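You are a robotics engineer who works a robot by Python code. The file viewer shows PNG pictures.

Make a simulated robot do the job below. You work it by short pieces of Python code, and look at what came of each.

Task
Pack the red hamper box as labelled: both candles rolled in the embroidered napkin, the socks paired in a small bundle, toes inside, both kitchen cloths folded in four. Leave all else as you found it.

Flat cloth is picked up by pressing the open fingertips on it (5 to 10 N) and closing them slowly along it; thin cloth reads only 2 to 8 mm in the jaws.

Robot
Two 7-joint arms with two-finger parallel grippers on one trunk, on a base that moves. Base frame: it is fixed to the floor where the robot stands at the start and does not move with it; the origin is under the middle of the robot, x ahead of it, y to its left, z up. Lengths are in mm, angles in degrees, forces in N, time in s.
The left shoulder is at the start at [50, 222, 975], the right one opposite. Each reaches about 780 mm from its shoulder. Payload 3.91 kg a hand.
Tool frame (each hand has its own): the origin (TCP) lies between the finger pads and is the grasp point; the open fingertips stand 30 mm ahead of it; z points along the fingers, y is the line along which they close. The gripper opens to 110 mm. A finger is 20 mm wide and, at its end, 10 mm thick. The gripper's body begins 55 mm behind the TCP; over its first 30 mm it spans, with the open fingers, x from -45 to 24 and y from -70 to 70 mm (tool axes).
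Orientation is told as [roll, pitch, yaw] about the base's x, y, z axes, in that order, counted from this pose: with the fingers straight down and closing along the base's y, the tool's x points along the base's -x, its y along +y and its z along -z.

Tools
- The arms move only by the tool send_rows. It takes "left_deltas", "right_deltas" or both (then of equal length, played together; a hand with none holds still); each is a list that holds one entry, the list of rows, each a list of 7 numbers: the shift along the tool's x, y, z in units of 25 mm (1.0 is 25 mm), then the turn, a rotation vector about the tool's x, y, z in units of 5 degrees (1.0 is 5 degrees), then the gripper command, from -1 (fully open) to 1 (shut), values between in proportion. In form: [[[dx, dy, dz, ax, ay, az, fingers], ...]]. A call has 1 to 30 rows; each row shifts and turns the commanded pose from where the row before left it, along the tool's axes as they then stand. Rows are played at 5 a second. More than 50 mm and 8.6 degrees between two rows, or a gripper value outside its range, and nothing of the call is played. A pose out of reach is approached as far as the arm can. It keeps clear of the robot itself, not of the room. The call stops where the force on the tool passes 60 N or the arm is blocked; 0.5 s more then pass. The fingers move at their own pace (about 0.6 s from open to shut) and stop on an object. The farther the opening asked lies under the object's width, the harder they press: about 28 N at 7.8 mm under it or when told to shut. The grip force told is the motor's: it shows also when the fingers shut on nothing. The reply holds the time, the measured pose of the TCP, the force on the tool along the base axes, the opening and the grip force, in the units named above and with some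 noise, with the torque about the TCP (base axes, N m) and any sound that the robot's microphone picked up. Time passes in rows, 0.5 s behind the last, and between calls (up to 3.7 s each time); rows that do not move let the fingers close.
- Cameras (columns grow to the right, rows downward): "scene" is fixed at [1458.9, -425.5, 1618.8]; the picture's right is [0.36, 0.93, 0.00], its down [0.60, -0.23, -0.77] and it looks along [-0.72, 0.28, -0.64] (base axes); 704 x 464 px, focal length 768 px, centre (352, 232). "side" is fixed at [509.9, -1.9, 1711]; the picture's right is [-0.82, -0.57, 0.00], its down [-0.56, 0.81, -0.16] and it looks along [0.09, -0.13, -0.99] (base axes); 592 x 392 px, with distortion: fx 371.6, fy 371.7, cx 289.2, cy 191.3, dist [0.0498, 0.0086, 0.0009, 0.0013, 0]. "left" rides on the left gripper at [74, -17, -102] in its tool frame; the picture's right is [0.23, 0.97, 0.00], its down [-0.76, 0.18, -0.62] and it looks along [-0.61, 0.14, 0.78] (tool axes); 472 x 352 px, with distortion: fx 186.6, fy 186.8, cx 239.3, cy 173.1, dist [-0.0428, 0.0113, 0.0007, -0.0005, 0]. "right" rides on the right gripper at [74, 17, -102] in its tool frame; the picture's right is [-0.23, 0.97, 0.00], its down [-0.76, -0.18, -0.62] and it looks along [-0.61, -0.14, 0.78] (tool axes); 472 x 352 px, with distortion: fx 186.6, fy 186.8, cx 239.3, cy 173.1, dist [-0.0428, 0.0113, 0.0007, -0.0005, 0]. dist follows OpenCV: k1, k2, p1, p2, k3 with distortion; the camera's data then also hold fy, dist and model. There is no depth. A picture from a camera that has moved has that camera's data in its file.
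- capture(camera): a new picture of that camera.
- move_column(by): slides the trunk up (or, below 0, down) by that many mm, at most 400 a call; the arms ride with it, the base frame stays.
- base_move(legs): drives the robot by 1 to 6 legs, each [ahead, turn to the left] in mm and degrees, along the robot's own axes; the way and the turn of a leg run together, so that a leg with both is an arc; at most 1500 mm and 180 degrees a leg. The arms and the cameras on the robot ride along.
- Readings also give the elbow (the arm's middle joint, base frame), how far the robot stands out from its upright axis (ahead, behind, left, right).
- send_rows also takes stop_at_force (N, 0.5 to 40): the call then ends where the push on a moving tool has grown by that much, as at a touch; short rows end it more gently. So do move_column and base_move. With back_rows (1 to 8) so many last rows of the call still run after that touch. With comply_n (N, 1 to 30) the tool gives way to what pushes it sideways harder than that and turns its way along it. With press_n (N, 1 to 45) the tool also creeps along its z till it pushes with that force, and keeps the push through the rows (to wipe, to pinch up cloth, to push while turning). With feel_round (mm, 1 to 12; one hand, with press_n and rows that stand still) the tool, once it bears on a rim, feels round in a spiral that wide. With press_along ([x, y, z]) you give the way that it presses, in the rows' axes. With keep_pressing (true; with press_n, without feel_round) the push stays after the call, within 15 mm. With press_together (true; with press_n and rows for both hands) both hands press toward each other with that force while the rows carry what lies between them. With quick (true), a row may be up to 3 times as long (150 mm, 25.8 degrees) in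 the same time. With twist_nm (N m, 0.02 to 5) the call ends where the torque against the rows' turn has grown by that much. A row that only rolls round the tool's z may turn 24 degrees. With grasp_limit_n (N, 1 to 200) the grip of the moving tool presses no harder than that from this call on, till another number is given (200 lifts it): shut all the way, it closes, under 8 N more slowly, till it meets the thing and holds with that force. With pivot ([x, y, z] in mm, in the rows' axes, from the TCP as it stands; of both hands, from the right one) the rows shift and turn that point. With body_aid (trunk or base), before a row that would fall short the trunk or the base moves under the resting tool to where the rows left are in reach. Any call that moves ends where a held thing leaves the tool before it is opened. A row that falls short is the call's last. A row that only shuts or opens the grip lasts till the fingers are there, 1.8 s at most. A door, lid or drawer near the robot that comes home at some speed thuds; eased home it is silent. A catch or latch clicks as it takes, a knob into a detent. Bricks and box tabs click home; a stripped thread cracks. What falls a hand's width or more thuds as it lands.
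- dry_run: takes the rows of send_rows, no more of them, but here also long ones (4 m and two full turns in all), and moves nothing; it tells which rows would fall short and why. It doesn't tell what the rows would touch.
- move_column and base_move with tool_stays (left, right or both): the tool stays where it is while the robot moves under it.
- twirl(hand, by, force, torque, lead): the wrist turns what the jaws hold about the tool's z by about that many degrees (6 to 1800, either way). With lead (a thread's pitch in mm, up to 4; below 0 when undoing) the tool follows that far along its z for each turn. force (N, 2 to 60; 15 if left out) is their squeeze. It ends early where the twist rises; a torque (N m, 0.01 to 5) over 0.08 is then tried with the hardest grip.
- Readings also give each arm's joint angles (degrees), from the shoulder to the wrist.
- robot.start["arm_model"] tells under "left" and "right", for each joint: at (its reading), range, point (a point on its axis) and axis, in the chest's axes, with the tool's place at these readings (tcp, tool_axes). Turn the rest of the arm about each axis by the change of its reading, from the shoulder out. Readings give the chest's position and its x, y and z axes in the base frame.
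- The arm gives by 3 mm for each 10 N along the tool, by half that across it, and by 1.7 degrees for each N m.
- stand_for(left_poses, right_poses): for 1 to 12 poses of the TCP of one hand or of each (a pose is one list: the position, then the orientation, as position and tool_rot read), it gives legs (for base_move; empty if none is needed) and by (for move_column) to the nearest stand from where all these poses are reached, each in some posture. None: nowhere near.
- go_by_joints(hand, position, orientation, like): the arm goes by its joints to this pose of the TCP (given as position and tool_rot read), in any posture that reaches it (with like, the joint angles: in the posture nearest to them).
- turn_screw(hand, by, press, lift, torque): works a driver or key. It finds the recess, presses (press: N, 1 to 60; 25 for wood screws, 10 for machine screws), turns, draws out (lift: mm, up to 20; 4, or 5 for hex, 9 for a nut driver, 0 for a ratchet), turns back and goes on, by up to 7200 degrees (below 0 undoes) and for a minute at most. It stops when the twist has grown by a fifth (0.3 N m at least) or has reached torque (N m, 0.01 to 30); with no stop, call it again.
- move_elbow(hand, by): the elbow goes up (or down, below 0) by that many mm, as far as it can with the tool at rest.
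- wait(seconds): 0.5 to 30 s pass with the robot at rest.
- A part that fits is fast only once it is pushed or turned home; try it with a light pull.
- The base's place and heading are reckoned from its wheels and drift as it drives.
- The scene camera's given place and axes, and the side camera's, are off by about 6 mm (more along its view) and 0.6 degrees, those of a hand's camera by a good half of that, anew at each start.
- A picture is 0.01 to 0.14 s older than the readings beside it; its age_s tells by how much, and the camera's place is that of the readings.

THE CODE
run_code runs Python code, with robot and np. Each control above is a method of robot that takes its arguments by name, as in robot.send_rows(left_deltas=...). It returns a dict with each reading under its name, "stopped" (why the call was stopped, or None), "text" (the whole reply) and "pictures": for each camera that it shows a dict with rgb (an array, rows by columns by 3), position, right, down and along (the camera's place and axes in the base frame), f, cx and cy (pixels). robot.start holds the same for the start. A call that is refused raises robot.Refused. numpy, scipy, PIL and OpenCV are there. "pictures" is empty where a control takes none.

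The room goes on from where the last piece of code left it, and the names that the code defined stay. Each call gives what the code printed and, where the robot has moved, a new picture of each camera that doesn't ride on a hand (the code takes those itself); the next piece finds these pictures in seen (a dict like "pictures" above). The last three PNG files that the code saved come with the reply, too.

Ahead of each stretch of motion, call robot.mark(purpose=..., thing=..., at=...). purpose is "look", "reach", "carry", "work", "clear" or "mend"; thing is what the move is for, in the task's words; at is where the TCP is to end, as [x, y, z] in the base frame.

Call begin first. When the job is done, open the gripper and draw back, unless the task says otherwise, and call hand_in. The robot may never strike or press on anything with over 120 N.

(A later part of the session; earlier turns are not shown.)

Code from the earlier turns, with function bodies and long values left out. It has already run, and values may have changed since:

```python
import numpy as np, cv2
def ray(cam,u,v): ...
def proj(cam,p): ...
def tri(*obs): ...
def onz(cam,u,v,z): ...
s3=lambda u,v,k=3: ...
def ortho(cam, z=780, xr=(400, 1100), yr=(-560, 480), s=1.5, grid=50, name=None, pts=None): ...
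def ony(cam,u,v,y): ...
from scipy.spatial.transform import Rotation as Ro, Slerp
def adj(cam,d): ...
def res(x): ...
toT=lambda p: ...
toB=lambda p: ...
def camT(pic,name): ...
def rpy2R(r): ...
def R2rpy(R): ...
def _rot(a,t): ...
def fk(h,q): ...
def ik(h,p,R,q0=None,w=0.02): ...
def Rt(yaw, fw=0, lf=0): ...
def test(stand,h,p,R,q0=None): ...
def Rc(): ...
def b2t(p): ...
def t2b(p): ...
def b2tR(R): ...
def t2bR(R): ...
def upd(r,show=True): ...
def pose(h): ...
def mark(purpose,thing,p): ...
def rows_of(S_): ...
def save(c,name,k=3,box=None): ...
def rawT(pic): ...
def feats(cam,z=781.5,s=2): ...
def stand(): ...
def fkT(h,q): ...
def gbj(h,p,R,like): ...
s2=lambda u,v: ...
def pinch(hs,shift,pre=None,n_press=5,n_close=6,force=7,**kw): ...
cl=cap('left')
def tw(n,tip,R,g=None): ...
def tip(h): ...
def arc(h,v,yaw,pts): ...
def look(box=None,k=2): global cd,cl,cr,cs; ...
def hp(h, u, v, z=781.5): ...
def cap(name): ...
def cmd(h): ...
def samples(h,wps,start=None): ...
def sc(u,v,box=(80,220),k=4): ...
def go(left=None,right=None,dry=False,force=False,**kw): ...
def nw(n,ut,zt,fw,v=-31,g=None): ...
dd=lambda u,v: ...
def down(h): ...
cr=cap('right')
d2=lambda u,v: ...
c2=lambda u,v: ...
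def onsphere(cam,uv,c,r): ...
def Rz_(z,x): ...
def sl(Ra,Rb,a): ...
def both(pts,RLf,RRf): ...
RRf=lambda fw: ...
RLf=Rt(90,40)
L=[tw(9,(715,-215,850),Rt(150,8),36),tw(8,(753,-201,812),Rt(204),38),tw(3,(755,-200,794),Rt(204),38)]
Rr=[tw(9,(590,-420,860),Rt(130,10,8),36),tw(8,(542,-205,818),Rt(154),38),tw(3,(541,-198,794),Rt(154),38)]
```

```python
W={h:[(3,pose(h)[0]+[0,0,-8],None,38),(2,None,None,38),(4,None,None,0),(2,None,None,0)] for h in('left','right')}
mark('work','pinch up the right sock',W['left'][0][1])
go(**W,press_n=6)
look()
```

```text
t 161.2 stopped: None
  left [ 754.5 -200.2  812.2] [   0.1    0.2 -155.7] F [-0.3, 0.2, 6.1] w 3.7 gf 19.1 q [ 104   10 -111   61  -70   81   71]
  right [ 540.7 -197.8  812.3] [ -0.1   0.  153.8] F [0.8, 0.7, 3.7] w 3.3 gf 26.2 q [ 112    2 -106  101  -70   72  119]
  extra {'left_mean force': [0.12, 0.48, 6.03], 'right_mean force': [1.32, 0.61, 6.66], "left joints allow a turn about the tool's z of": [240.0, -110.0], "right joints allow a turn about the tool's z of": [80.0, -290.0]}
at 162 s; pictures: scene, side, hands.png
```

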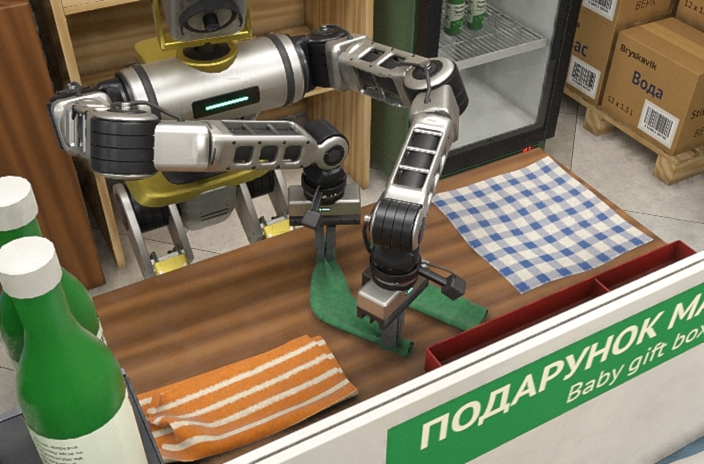

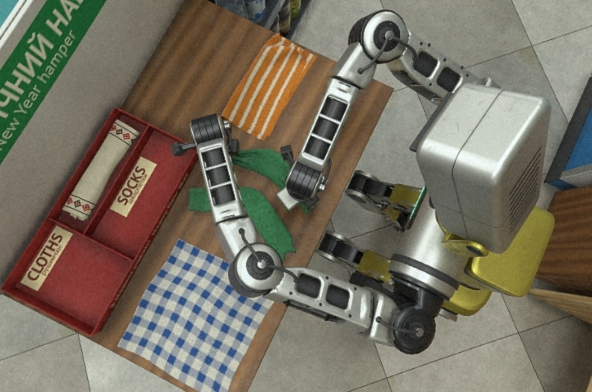

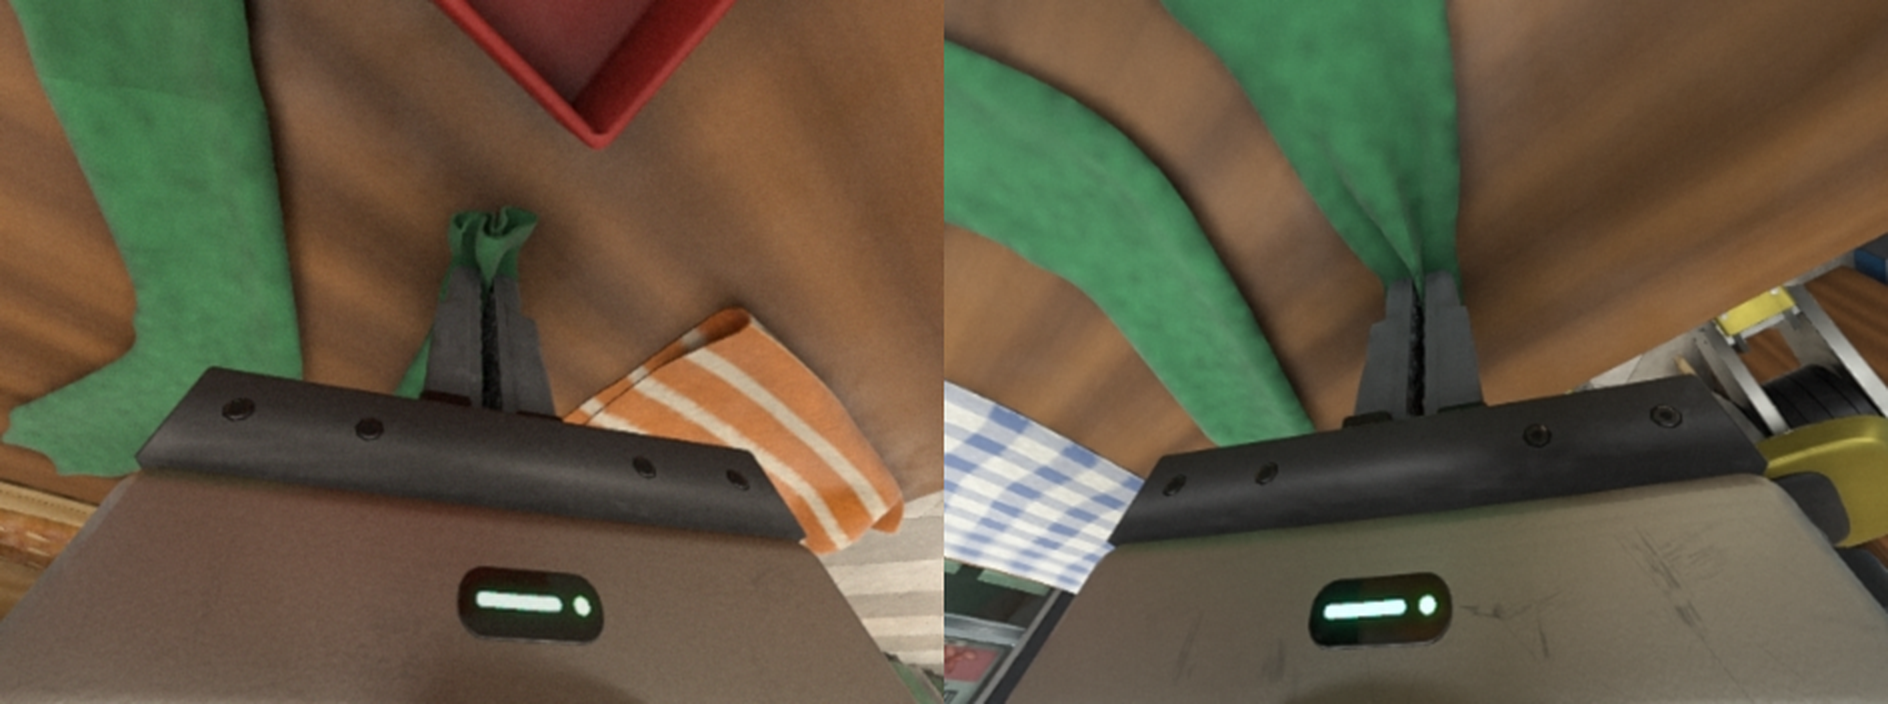

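```python
TL=np.array([755,-200,782.]);TR=np.array([541,-198,782.])
L=[];Rr=[]
for n,dv,dz,lf in[(3,8,40,0),(4,40,85,3),(3,80,72,7),(3,110,40,9),(3,120,8,9),(1,120,8,9)]:
    L.append(tw(n,TL+[0,dv,dz],Rt(204),0));Rr.append(tw(n,TR+[0,dv,dz+(1 if lf else 0)],Rt(154,0,lf),0))
mark('carry','right sock onto the left sock',L[-1][1])
go(left=L,right=Rr)
look((280,170,540,390),4)
```

```text
t 165.2 stopped: None
  left [755.4 -79.5 820.1] [  -0.3   -0.2 -156.2] F [0.3, 0.2, 0.3] w 3.7 gf 18.8 q [ 105   28 -111   70  -72   83   62]
  right [541.  -83.  819.3] [ -8.1  -4.  154.5] F [-0.6, 1.5, 0.2] w 3.3 gf 26.6 q [ 109  -14 -102   82  -69   68  117]
  extra {"left joints allow a turn about the tool's z of": [230.0, -110.0], "right joints allow a turn about the tool's z of": [60.0, -290.0]}
at 165 s; pictures: scene, side, hands.png, scene.png
```

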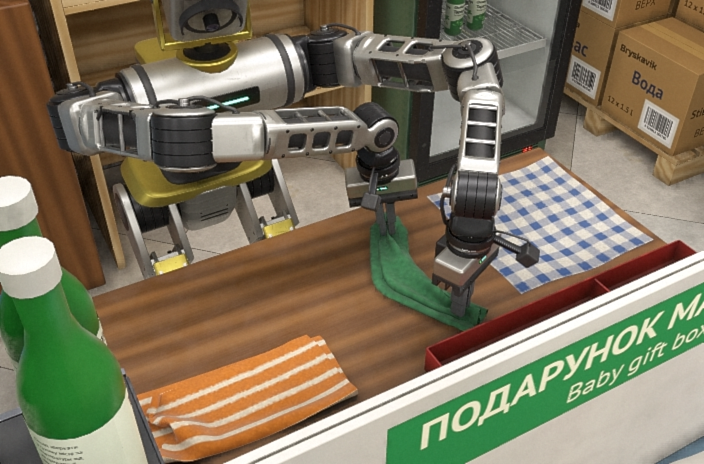

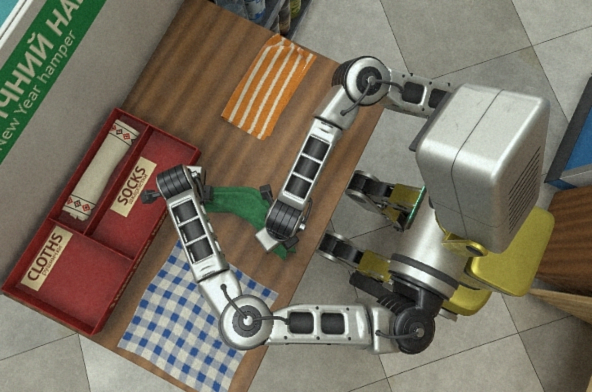

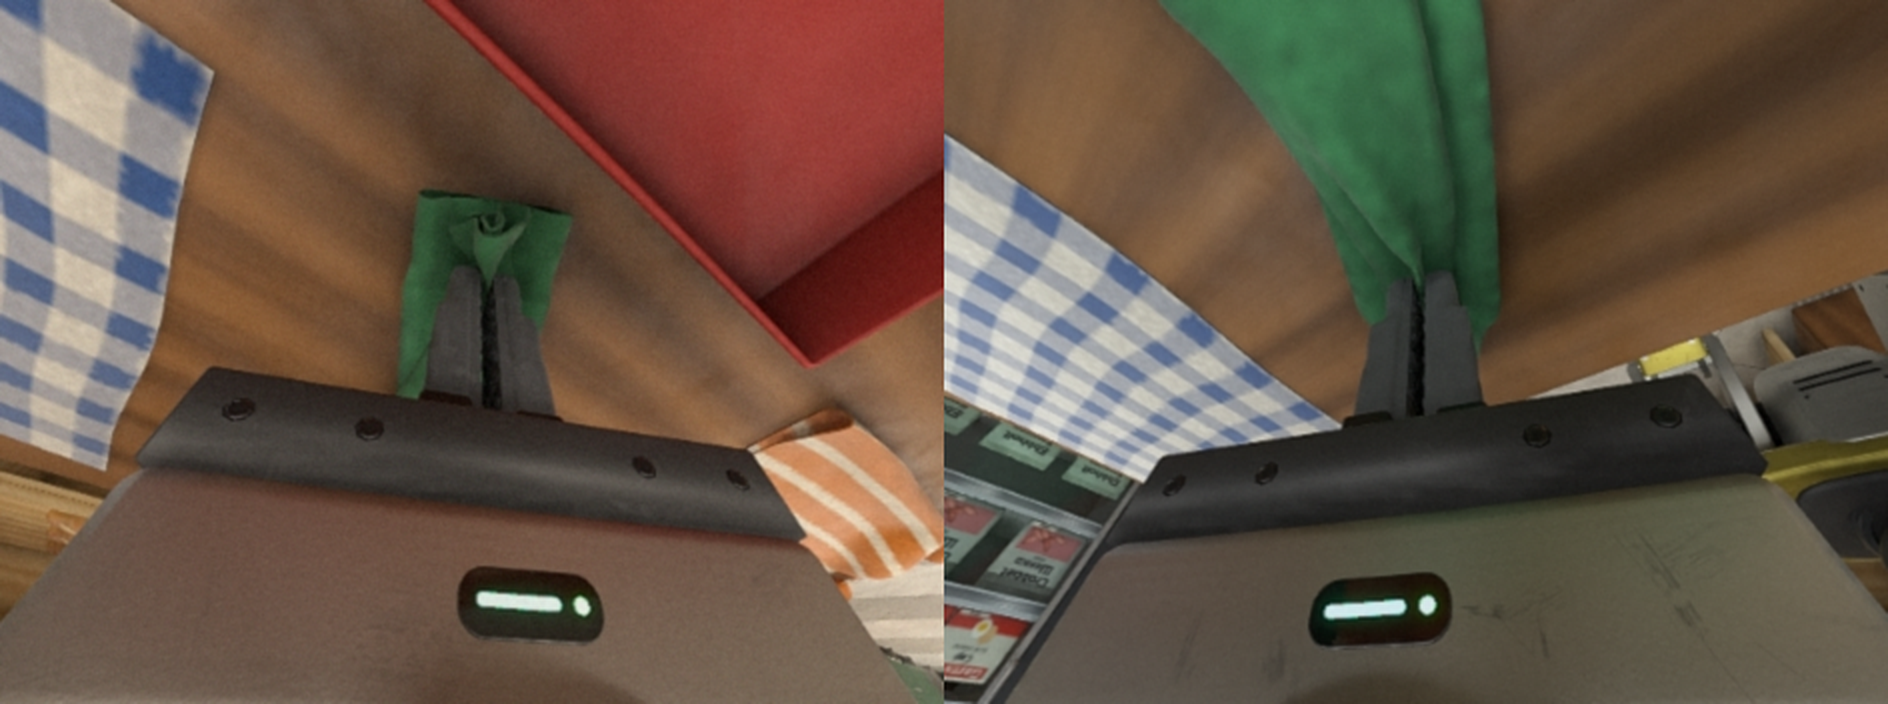

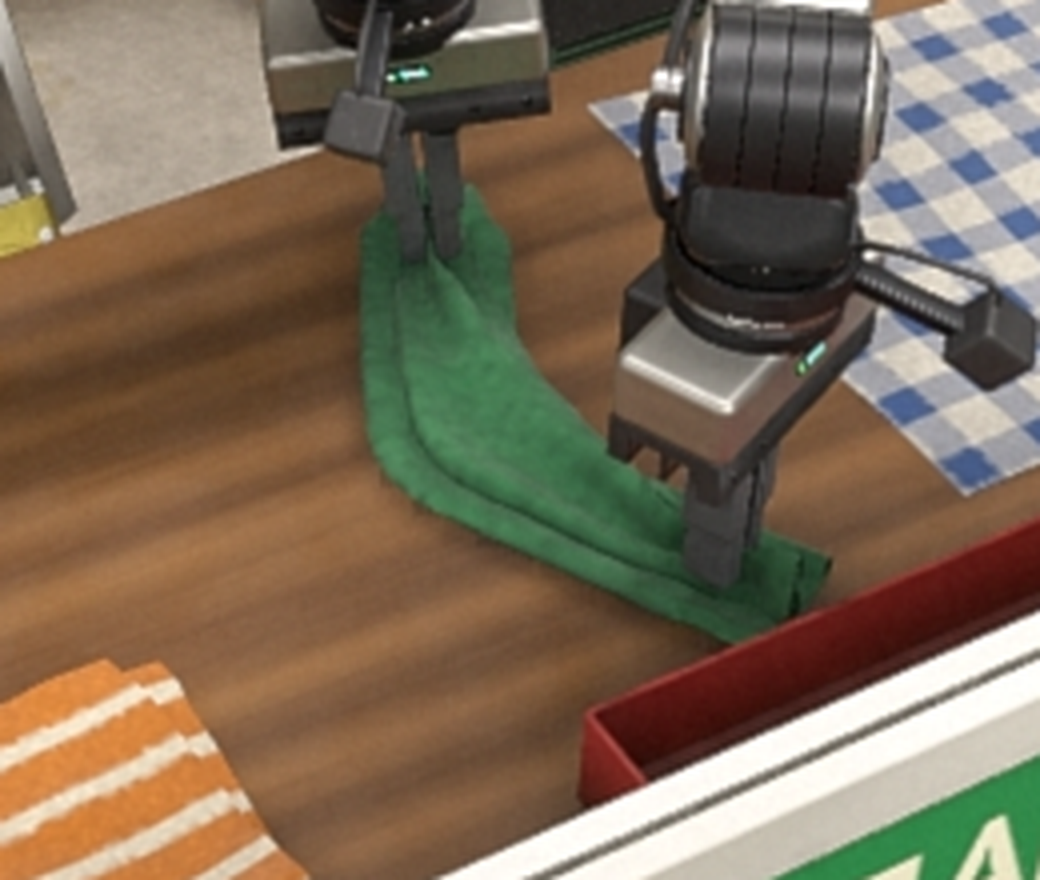

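```python
L=[tw(2,(755,-82,786),Rt(204),0),tw(4,(755,-82,785),Rt(204),40),tw(1,(755,-82,785),Rt(204),40),tw(3,(757,-80,830),Rt(204),45)]
Rr=[tw(2,(541,-81,786),Rt(154,0,2),0),tw(4,(541,-81,785),Rt(154,0,2),40),tw(1,(541,-81,785),Rt(154,0,2),40),tw(3,(538,-81,815),Rt(154,0,5),60)]
mark('clear','right sock',L[-1][1])
go(left=L,right=Rr)
look((280,170,540,390),4)
```

```text
t 187.1 stopped: None
  left [756.4 -79.6 860.3] [  -0.1    0.  -155.9] F [-0.1, -0.3, -0.6] w 43.6 gf 0.0 q [ 109   27 -109   68  -71   87   61]
  right [537.8 -83.  845.3] [ -4.3  -1.9 154.1] F [-0.4, 0.2, -0.9] w 60.5 gf 0.1 q [ 112  -16 -100   78  -65   75  116]
  extra {"left joints allow a turn about the tool's z of": [230.0, -120.0], "right joints allow a turn about the tool's z of": [60.0, -290.0]}
at 187 s; pictures: scene, side, hands.png, scene.png
```

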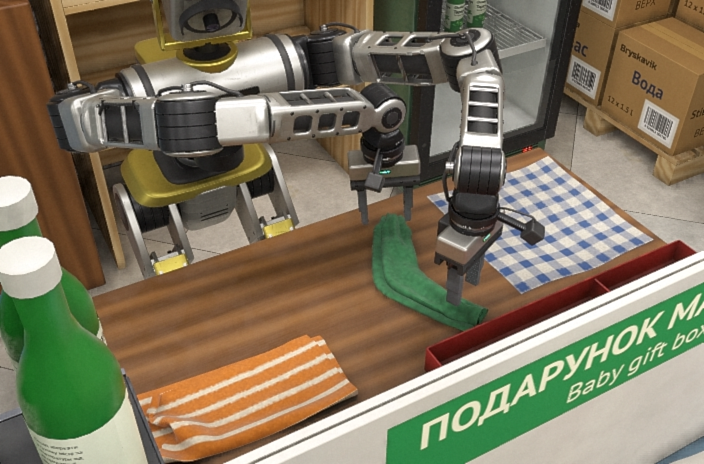

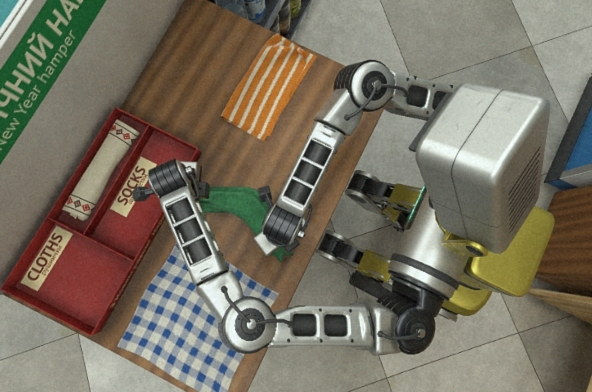

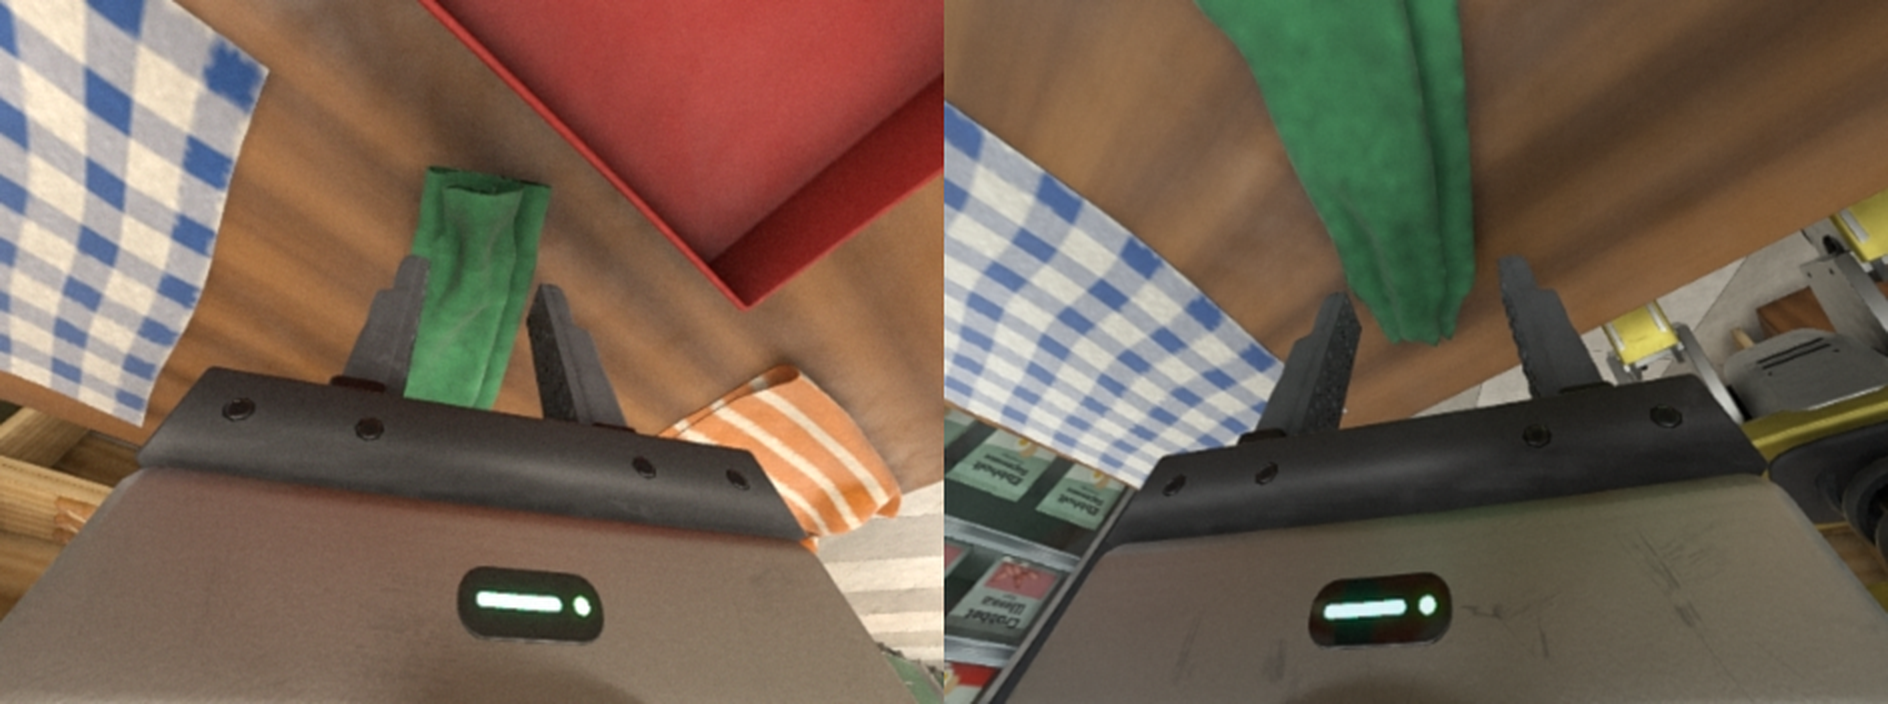

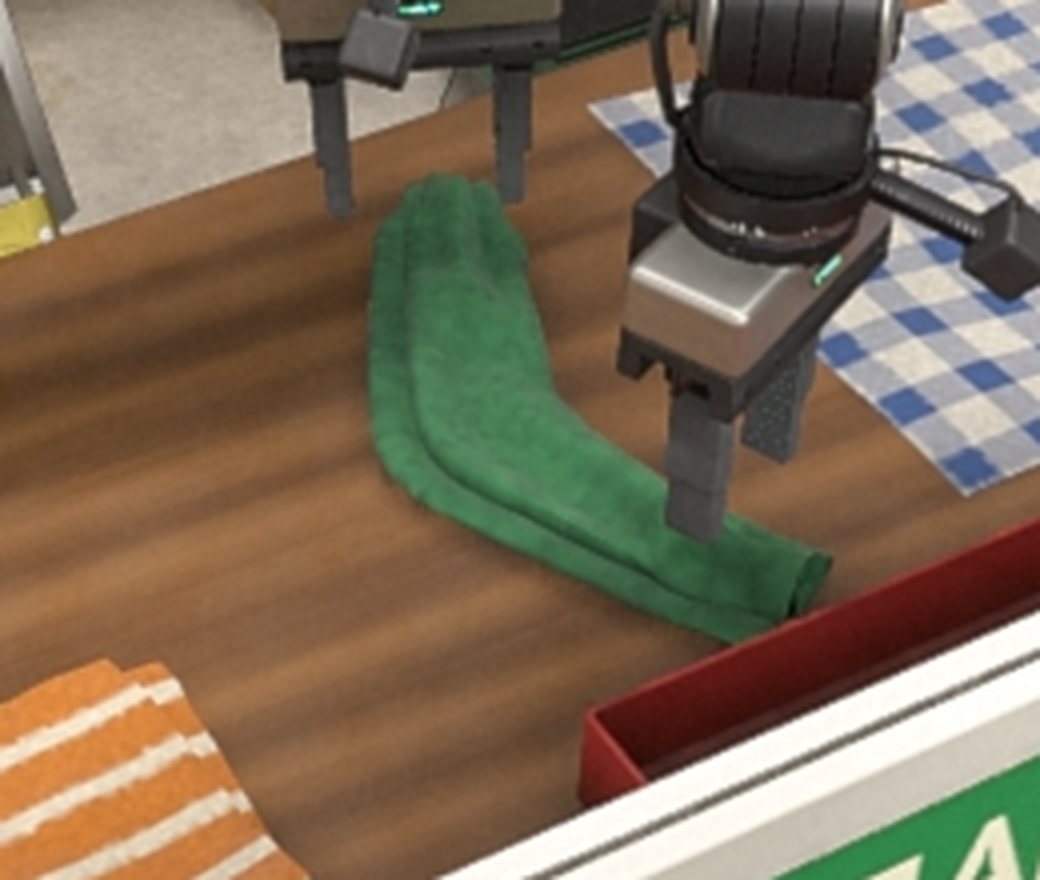

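```python
ortho(cs,z=787,xr=(460,830),yr=(-220,20),s=3,grid=20,name='o.png')
ortho(cr,z=787,xr=(460,700),yr=(-220,20),s=3,grid=20,name='o2.png')
ortho(cl,z=787,xr=(660,840),yr=(-220,20),s=3,grid=20,name='o3.png')
```

```text
at 187 s; pictures: o.png, o2.png, o3.png
```

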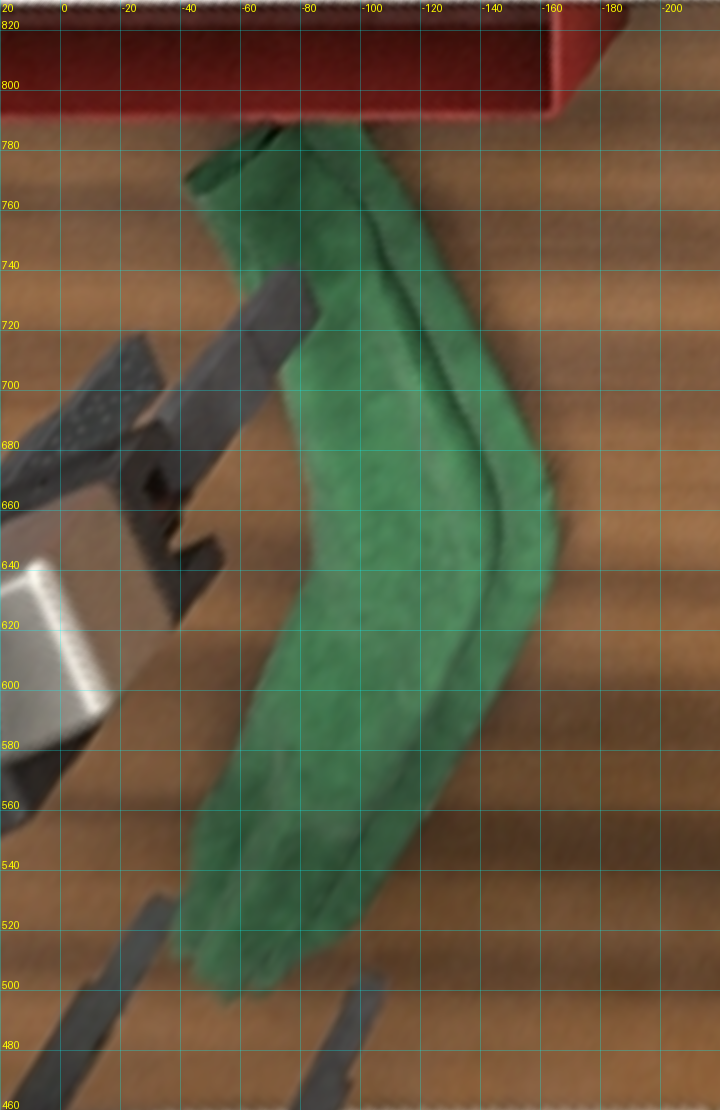

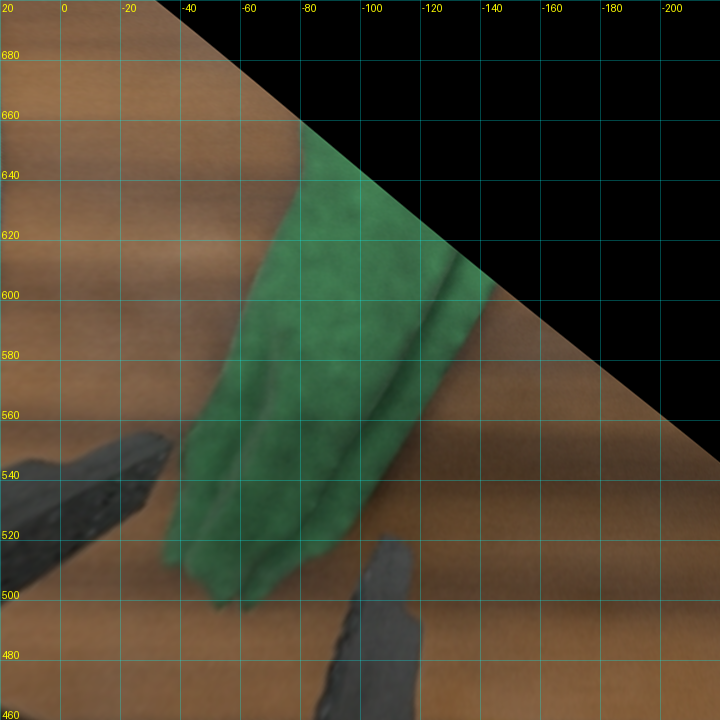

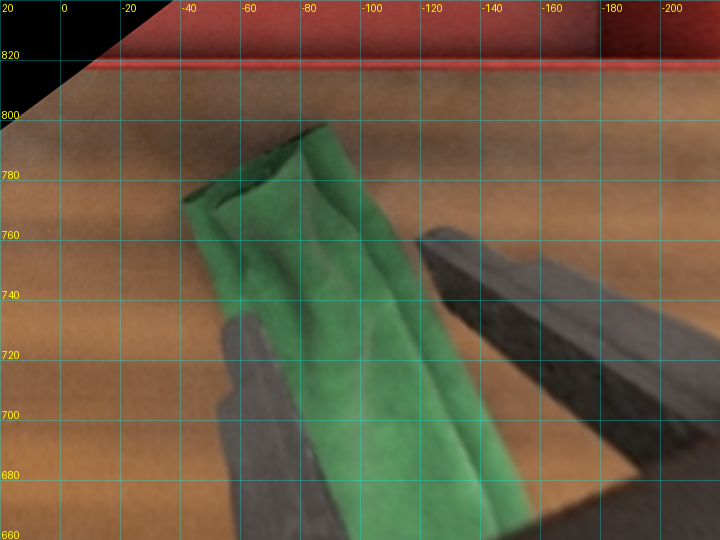

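```python
Rr=[tw(3,(545,-120,850),Rt(154,0,5),50),tw(10,(580,-440,880),Rt(170,0,0),40)]
L=[tw(5,(740,-60,850),Rt(165),45),tw(9,(560,-72,840),Rt(92),45),tw(4,(537,-71,800),Rt(64),45)]
mark('reach','toes of both socks',L[-1][1])
go(left=L,right=Rr)
look()
```

```text
t 191.2 stopped: None
  left [537.3 -71.8 828.6] [-0.3  0.4 64.1] F [1.3, -0.5, 0.8] w 43.6 gf 0.0 q [ 110   56 -102  130  -79   86  -44]
  right [ 579.5 -440.3  909. ] [  0.   -0.2 170. ] F [-0.1, 0.7, -0.8] w 41.4 gf 0.0 q [ 120   48 -100  115  -67   93   76]
  extra {"left joints allow a turn about the tool's z of": [130.0, -220.0], "right joints allow a turn about the tool's z of": [100.0, -250.0]}
at 191 s; pictures: scene, side, hands.png
```

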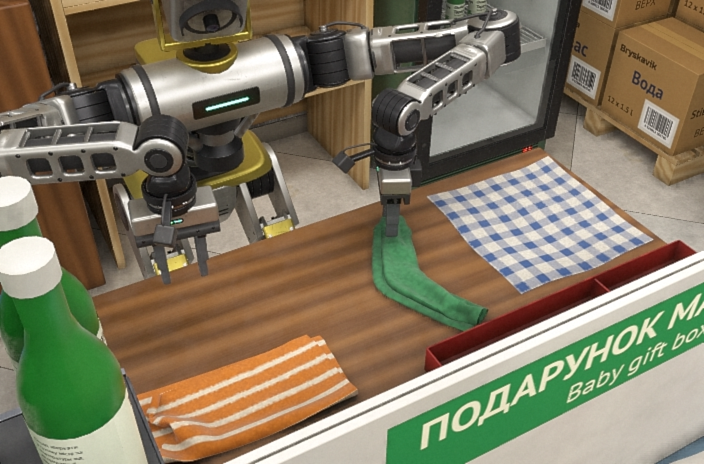

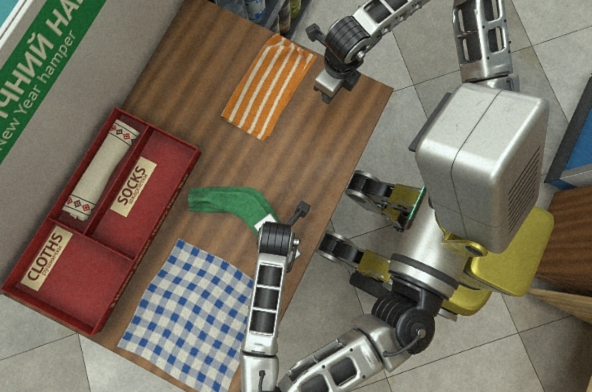

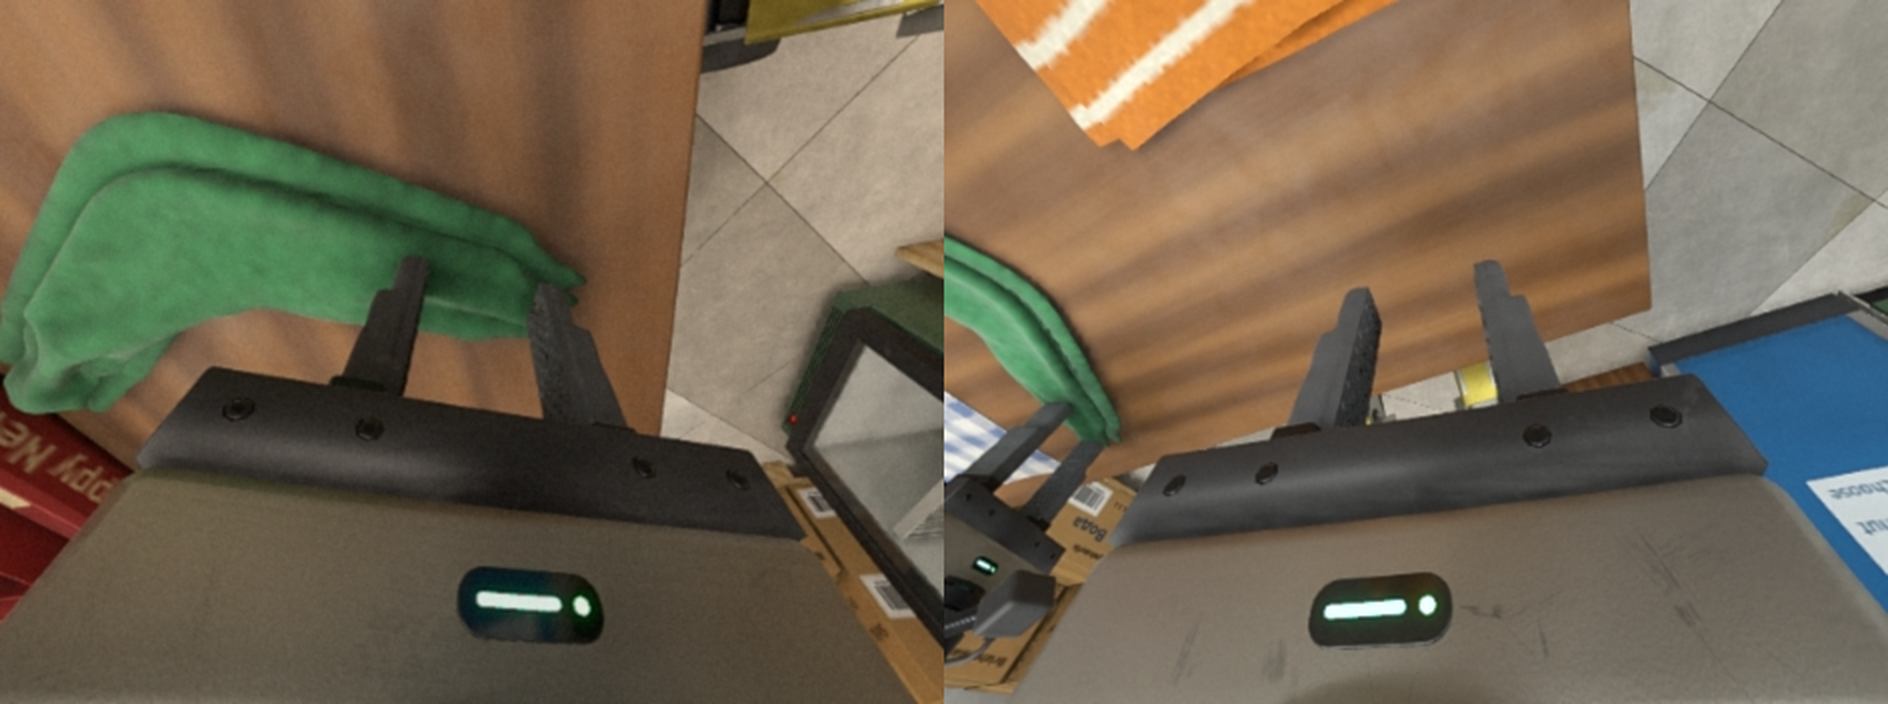

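```python
fd=np.array([np.cos(np.radians(-26)),np.sin(np.radians(-26)),0])
p=np.array([537,-71.5,818.])+2*fd
mark('work','pinch up the toes of both socks',p+12*fd)
go(left=[(3,p,Rt(64),45),(2,None,None,45),(5,p+12*fd,None,0),(2,None,None,0)],press_n=7)
look();save(cl,'left.png',5,(130,50,370,230))
```

```text
t 193.7 stopped: None
  left [549.6 -78.1 814.2] [-0.  -0.3 64. ] F [-1.5, -0.6, 6.1] w 8.1 gf 4.7 q [ 107   53 -103  127  -82   85  -44]
  right [ 579.3 -440.4  909. ] [  0.   -0.2 170. ] F [-0.6, 0.9, -1.1] w 41.4 gf 0.0 q [ 120   48 -100  115  -67   93   76]
  extra {'left_mean force': [-1.36, 0.28, 7.07], 'right_mean force': [-0.61, 0.93, -1.11], "left joints allow a turn about the tool's z of": [120.0, -220.0]}
at 194 s; pictures: scene, side, hands.png, left.png
```

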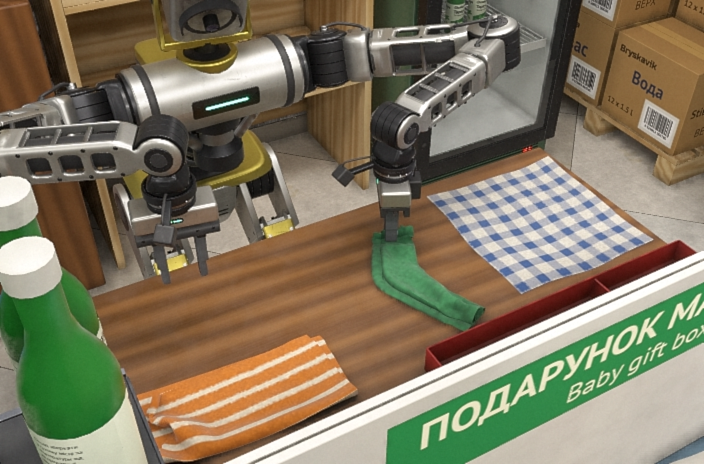

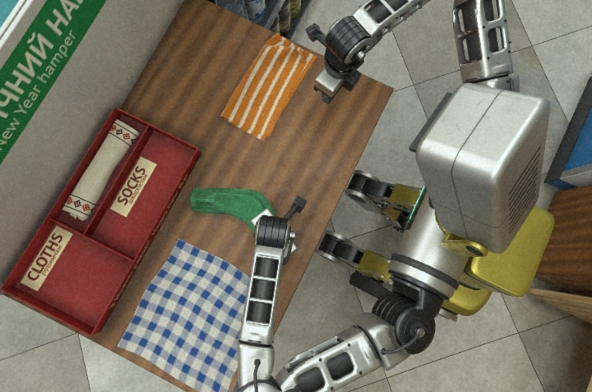

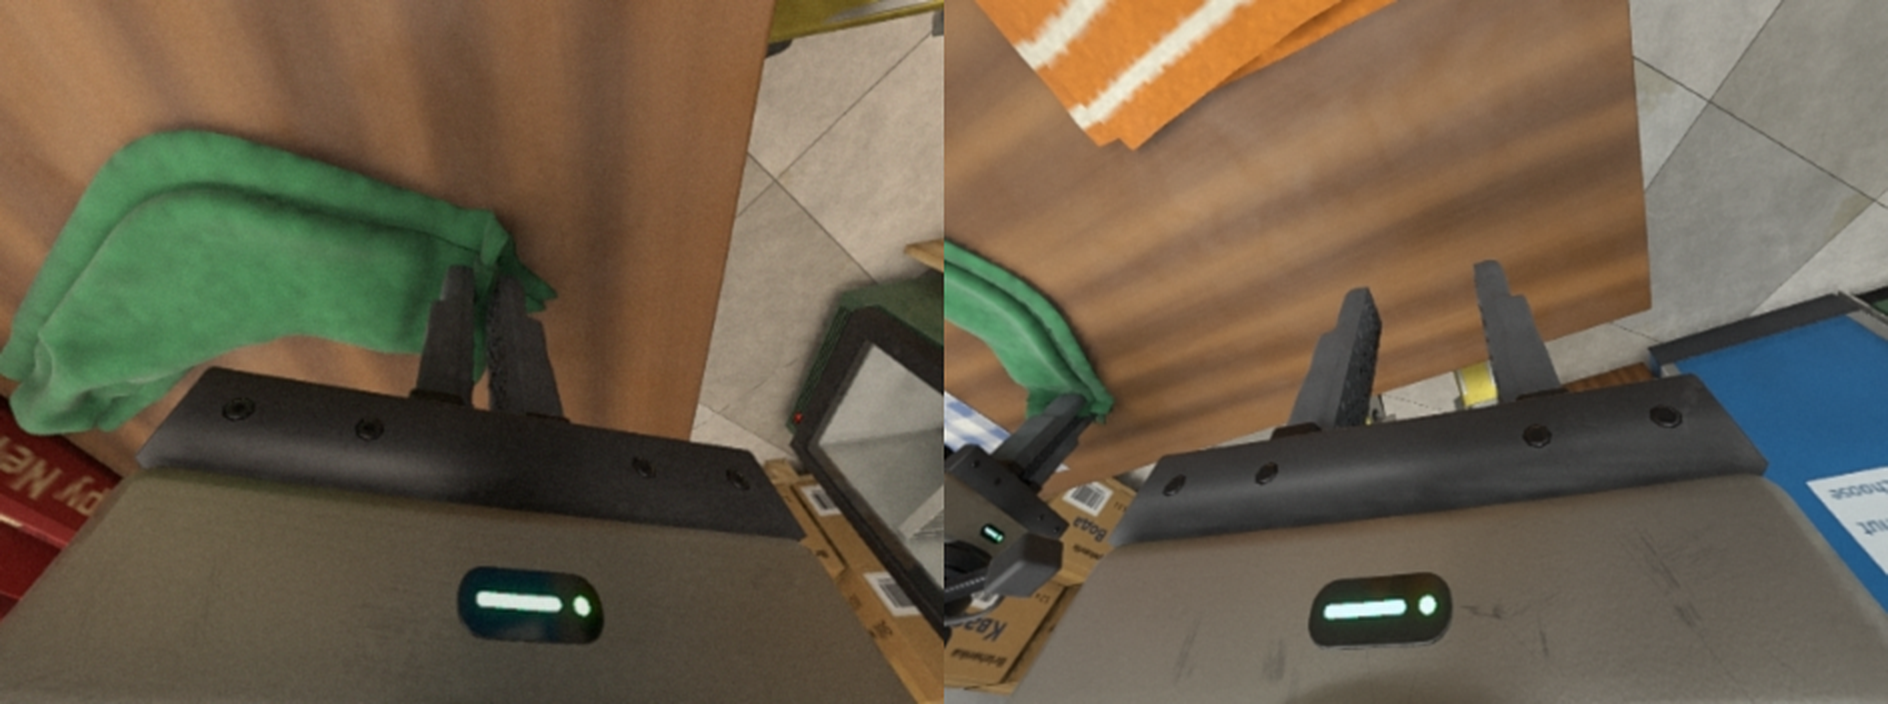

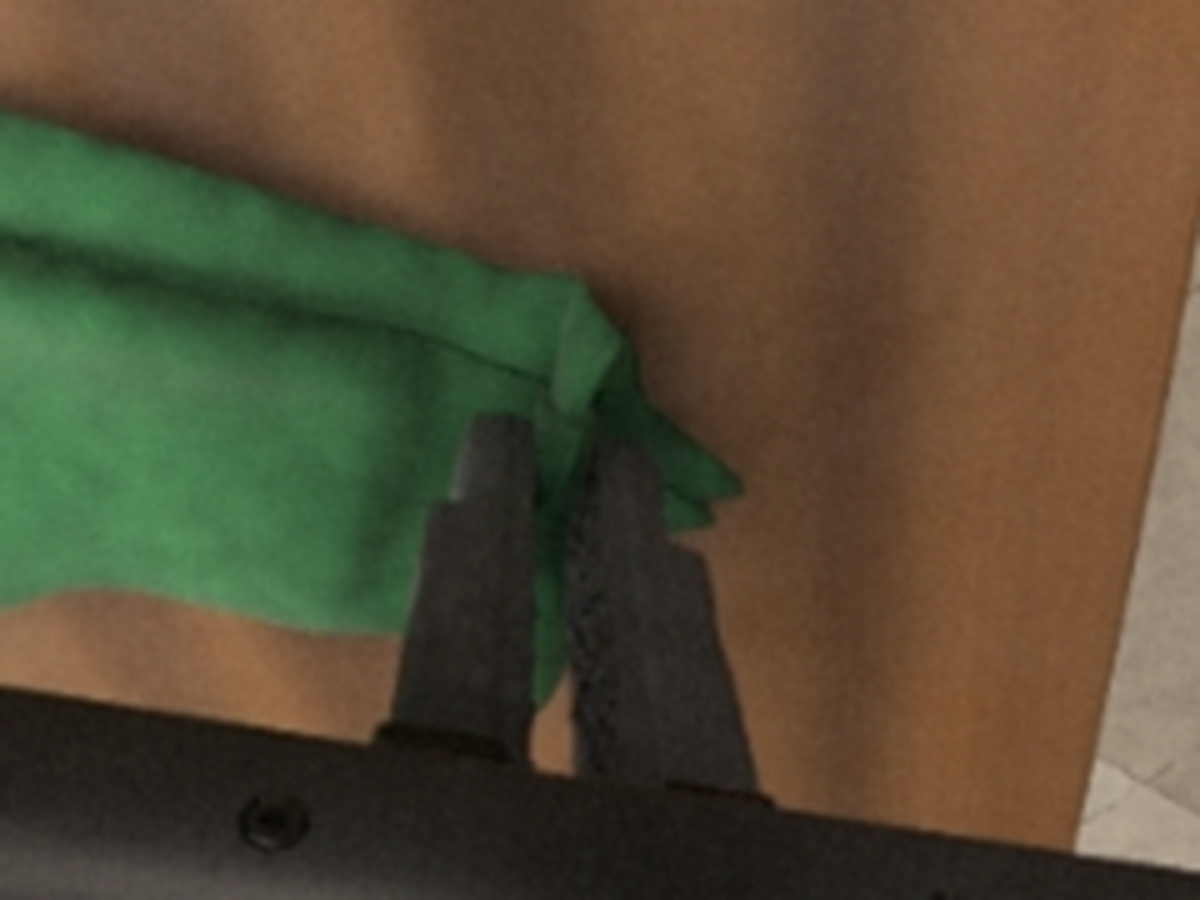

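```python
def Rh(hd,fw): return Ro.from_euler('z',hd,degrees=True).as_matrix()@Rt(90,fw)
L=[tw(2,(550,-78,784),Rh(-26,0),0),tw(2,(556,-81,810),Rh(-26,-3)),tw(2,(580,-93,832),Rh(-24,-12)),tw(2,(610,-105,831),Rh(-22,-21)),tw(2,(634,-113,812),Rh(-19,-29)),tw(2,(638,-114,800),Rh(-17,-33))]
mark('work','fold the toes of the socks in',L[-1][1])
go(left=L)
look((300,190,540,390),4)
```

```text
t 196.6 stopped: None
  left [ 653.6 -118.8  825.3] [33.1 -0.  73.1] F [1.5, 1.1, -0.9] w 7.7 gf 4.4 q [ 104   18 -114   68  -55  108  -62]
  right [ 579.4 -440.3  909. ] [  0.   -0.2 170. ] F [0.0, 0.9, -0.7] w 41.4 gf 0.0 q [ 120   48 -100  115  -67   93   76]
  extra {"left joints allow a turn about the tool's z of": [110.0, -250.0]}
at 197 s; pictures: scene, side, hands.png, scene.png
```

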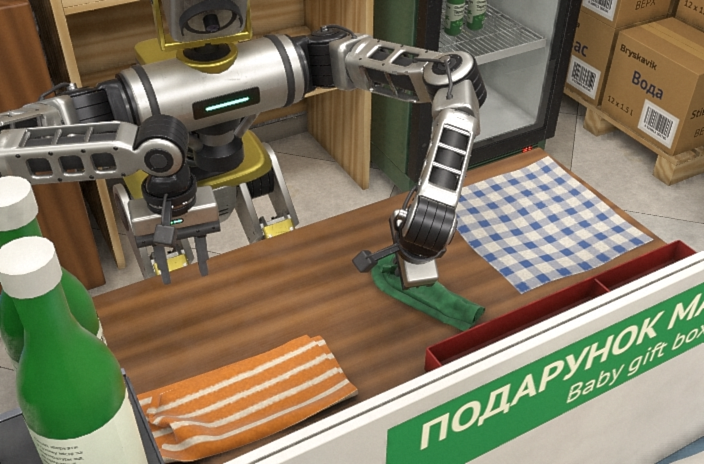

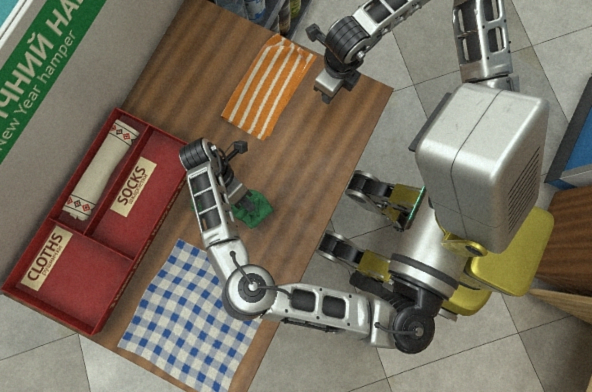

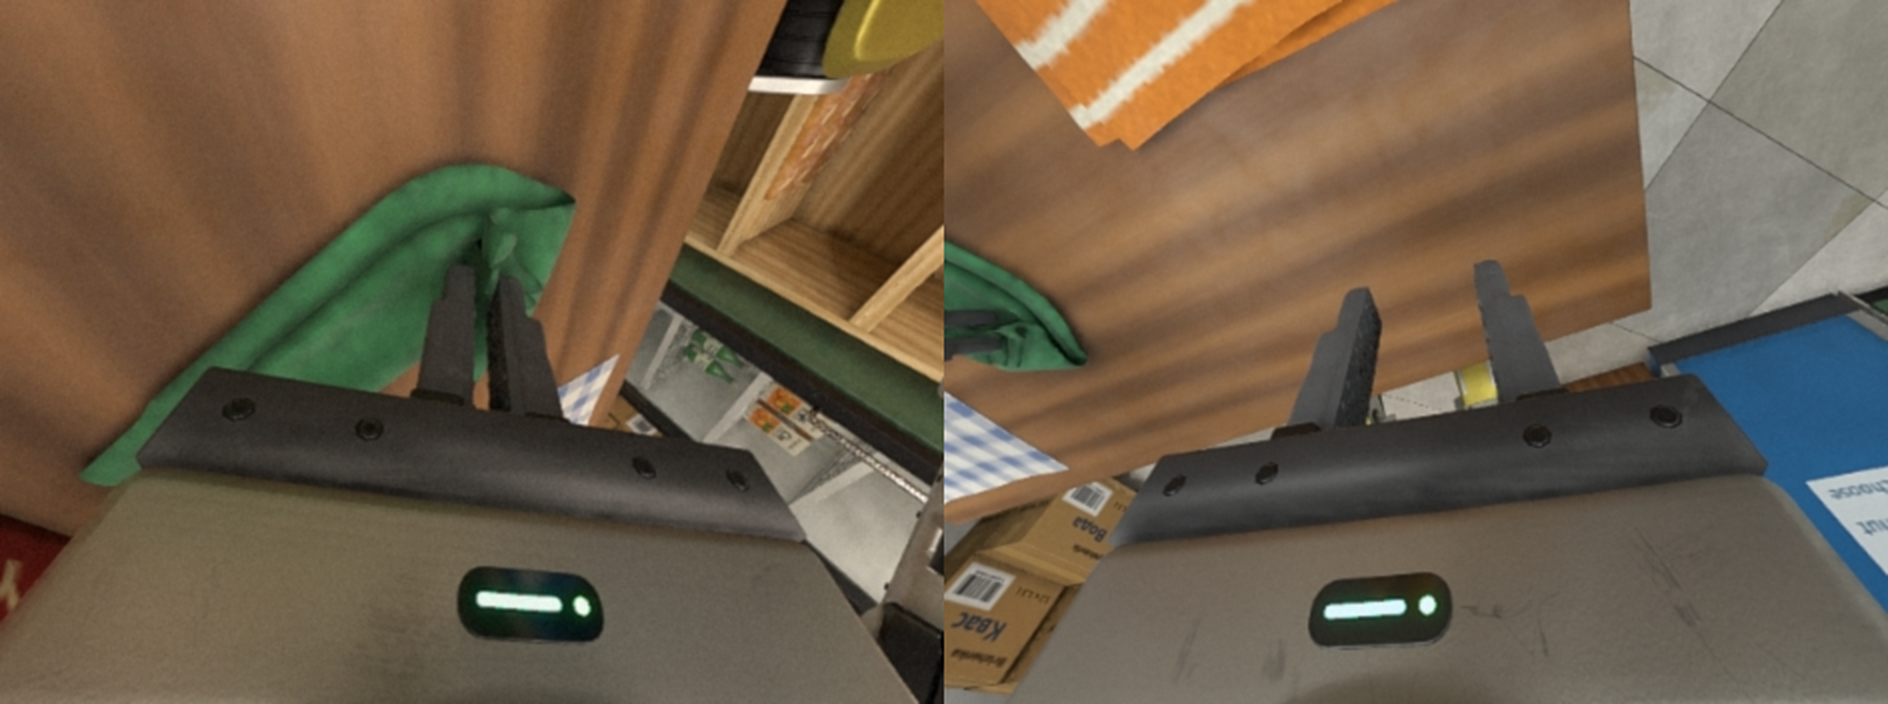

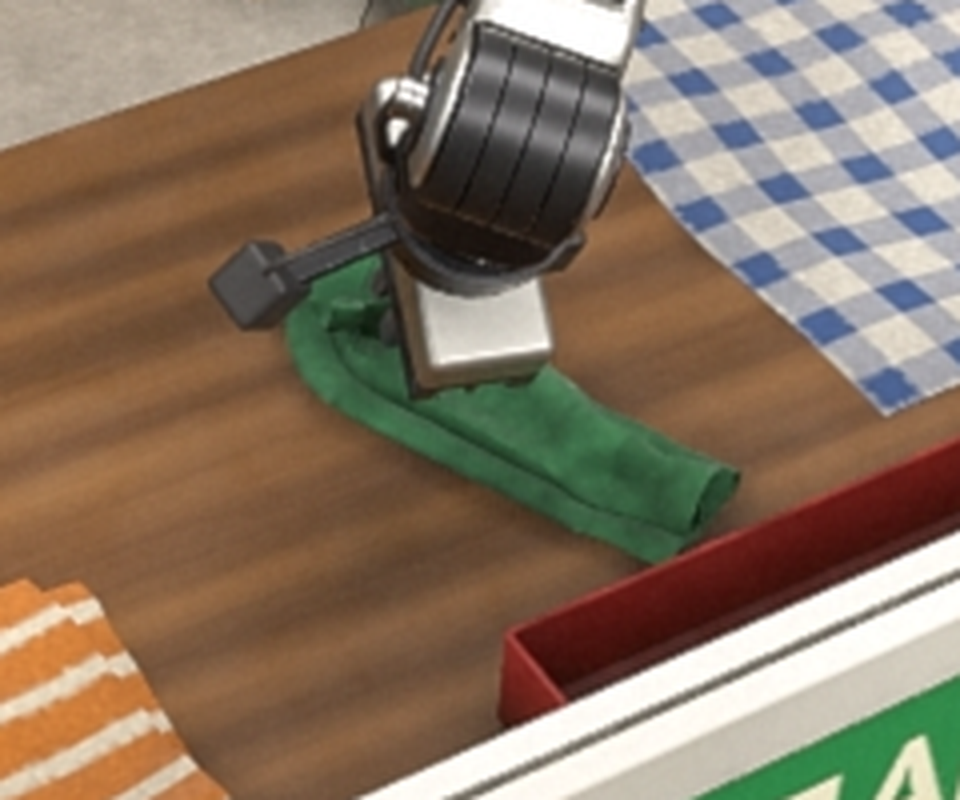

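```python
R=pose('left')[1];t0=tip('left')
L=[tw(1,t0+[2,0,0],R,24),tw(2,t0+[6,-1,1],R,24),tw(3,t0+[30,-4,30],Rh(-12,-22),28),tw(6,(735,-85,850),Rh(24,0),40)]
mark('reach','cuffs of both socks',L[-1][1])
go(left=L)
look((300,190,540,390),4)
```

```text
t 200.2 stopped: None
  left [734.7 -84.6 879.5] [  0.1   0.2 113.9] F [0.4, -0.5, 0.1] w 40.7 gf 0.1 q [ 116   28 -116   74  -64   85  -27]
  right [ 579.5 -440.3  909. ] [  0.   -0.2 170. ] F [-0.4, 1.3, -1.5] w 41.4 gf 0.0 q [ 120   48 -100  115  -67   93   76]
  extra {"left joints allow a turn about the tool's z of": [150.0, -210.0]}
at 200 s; pictures: scene, side, hands.png, scene.png
```

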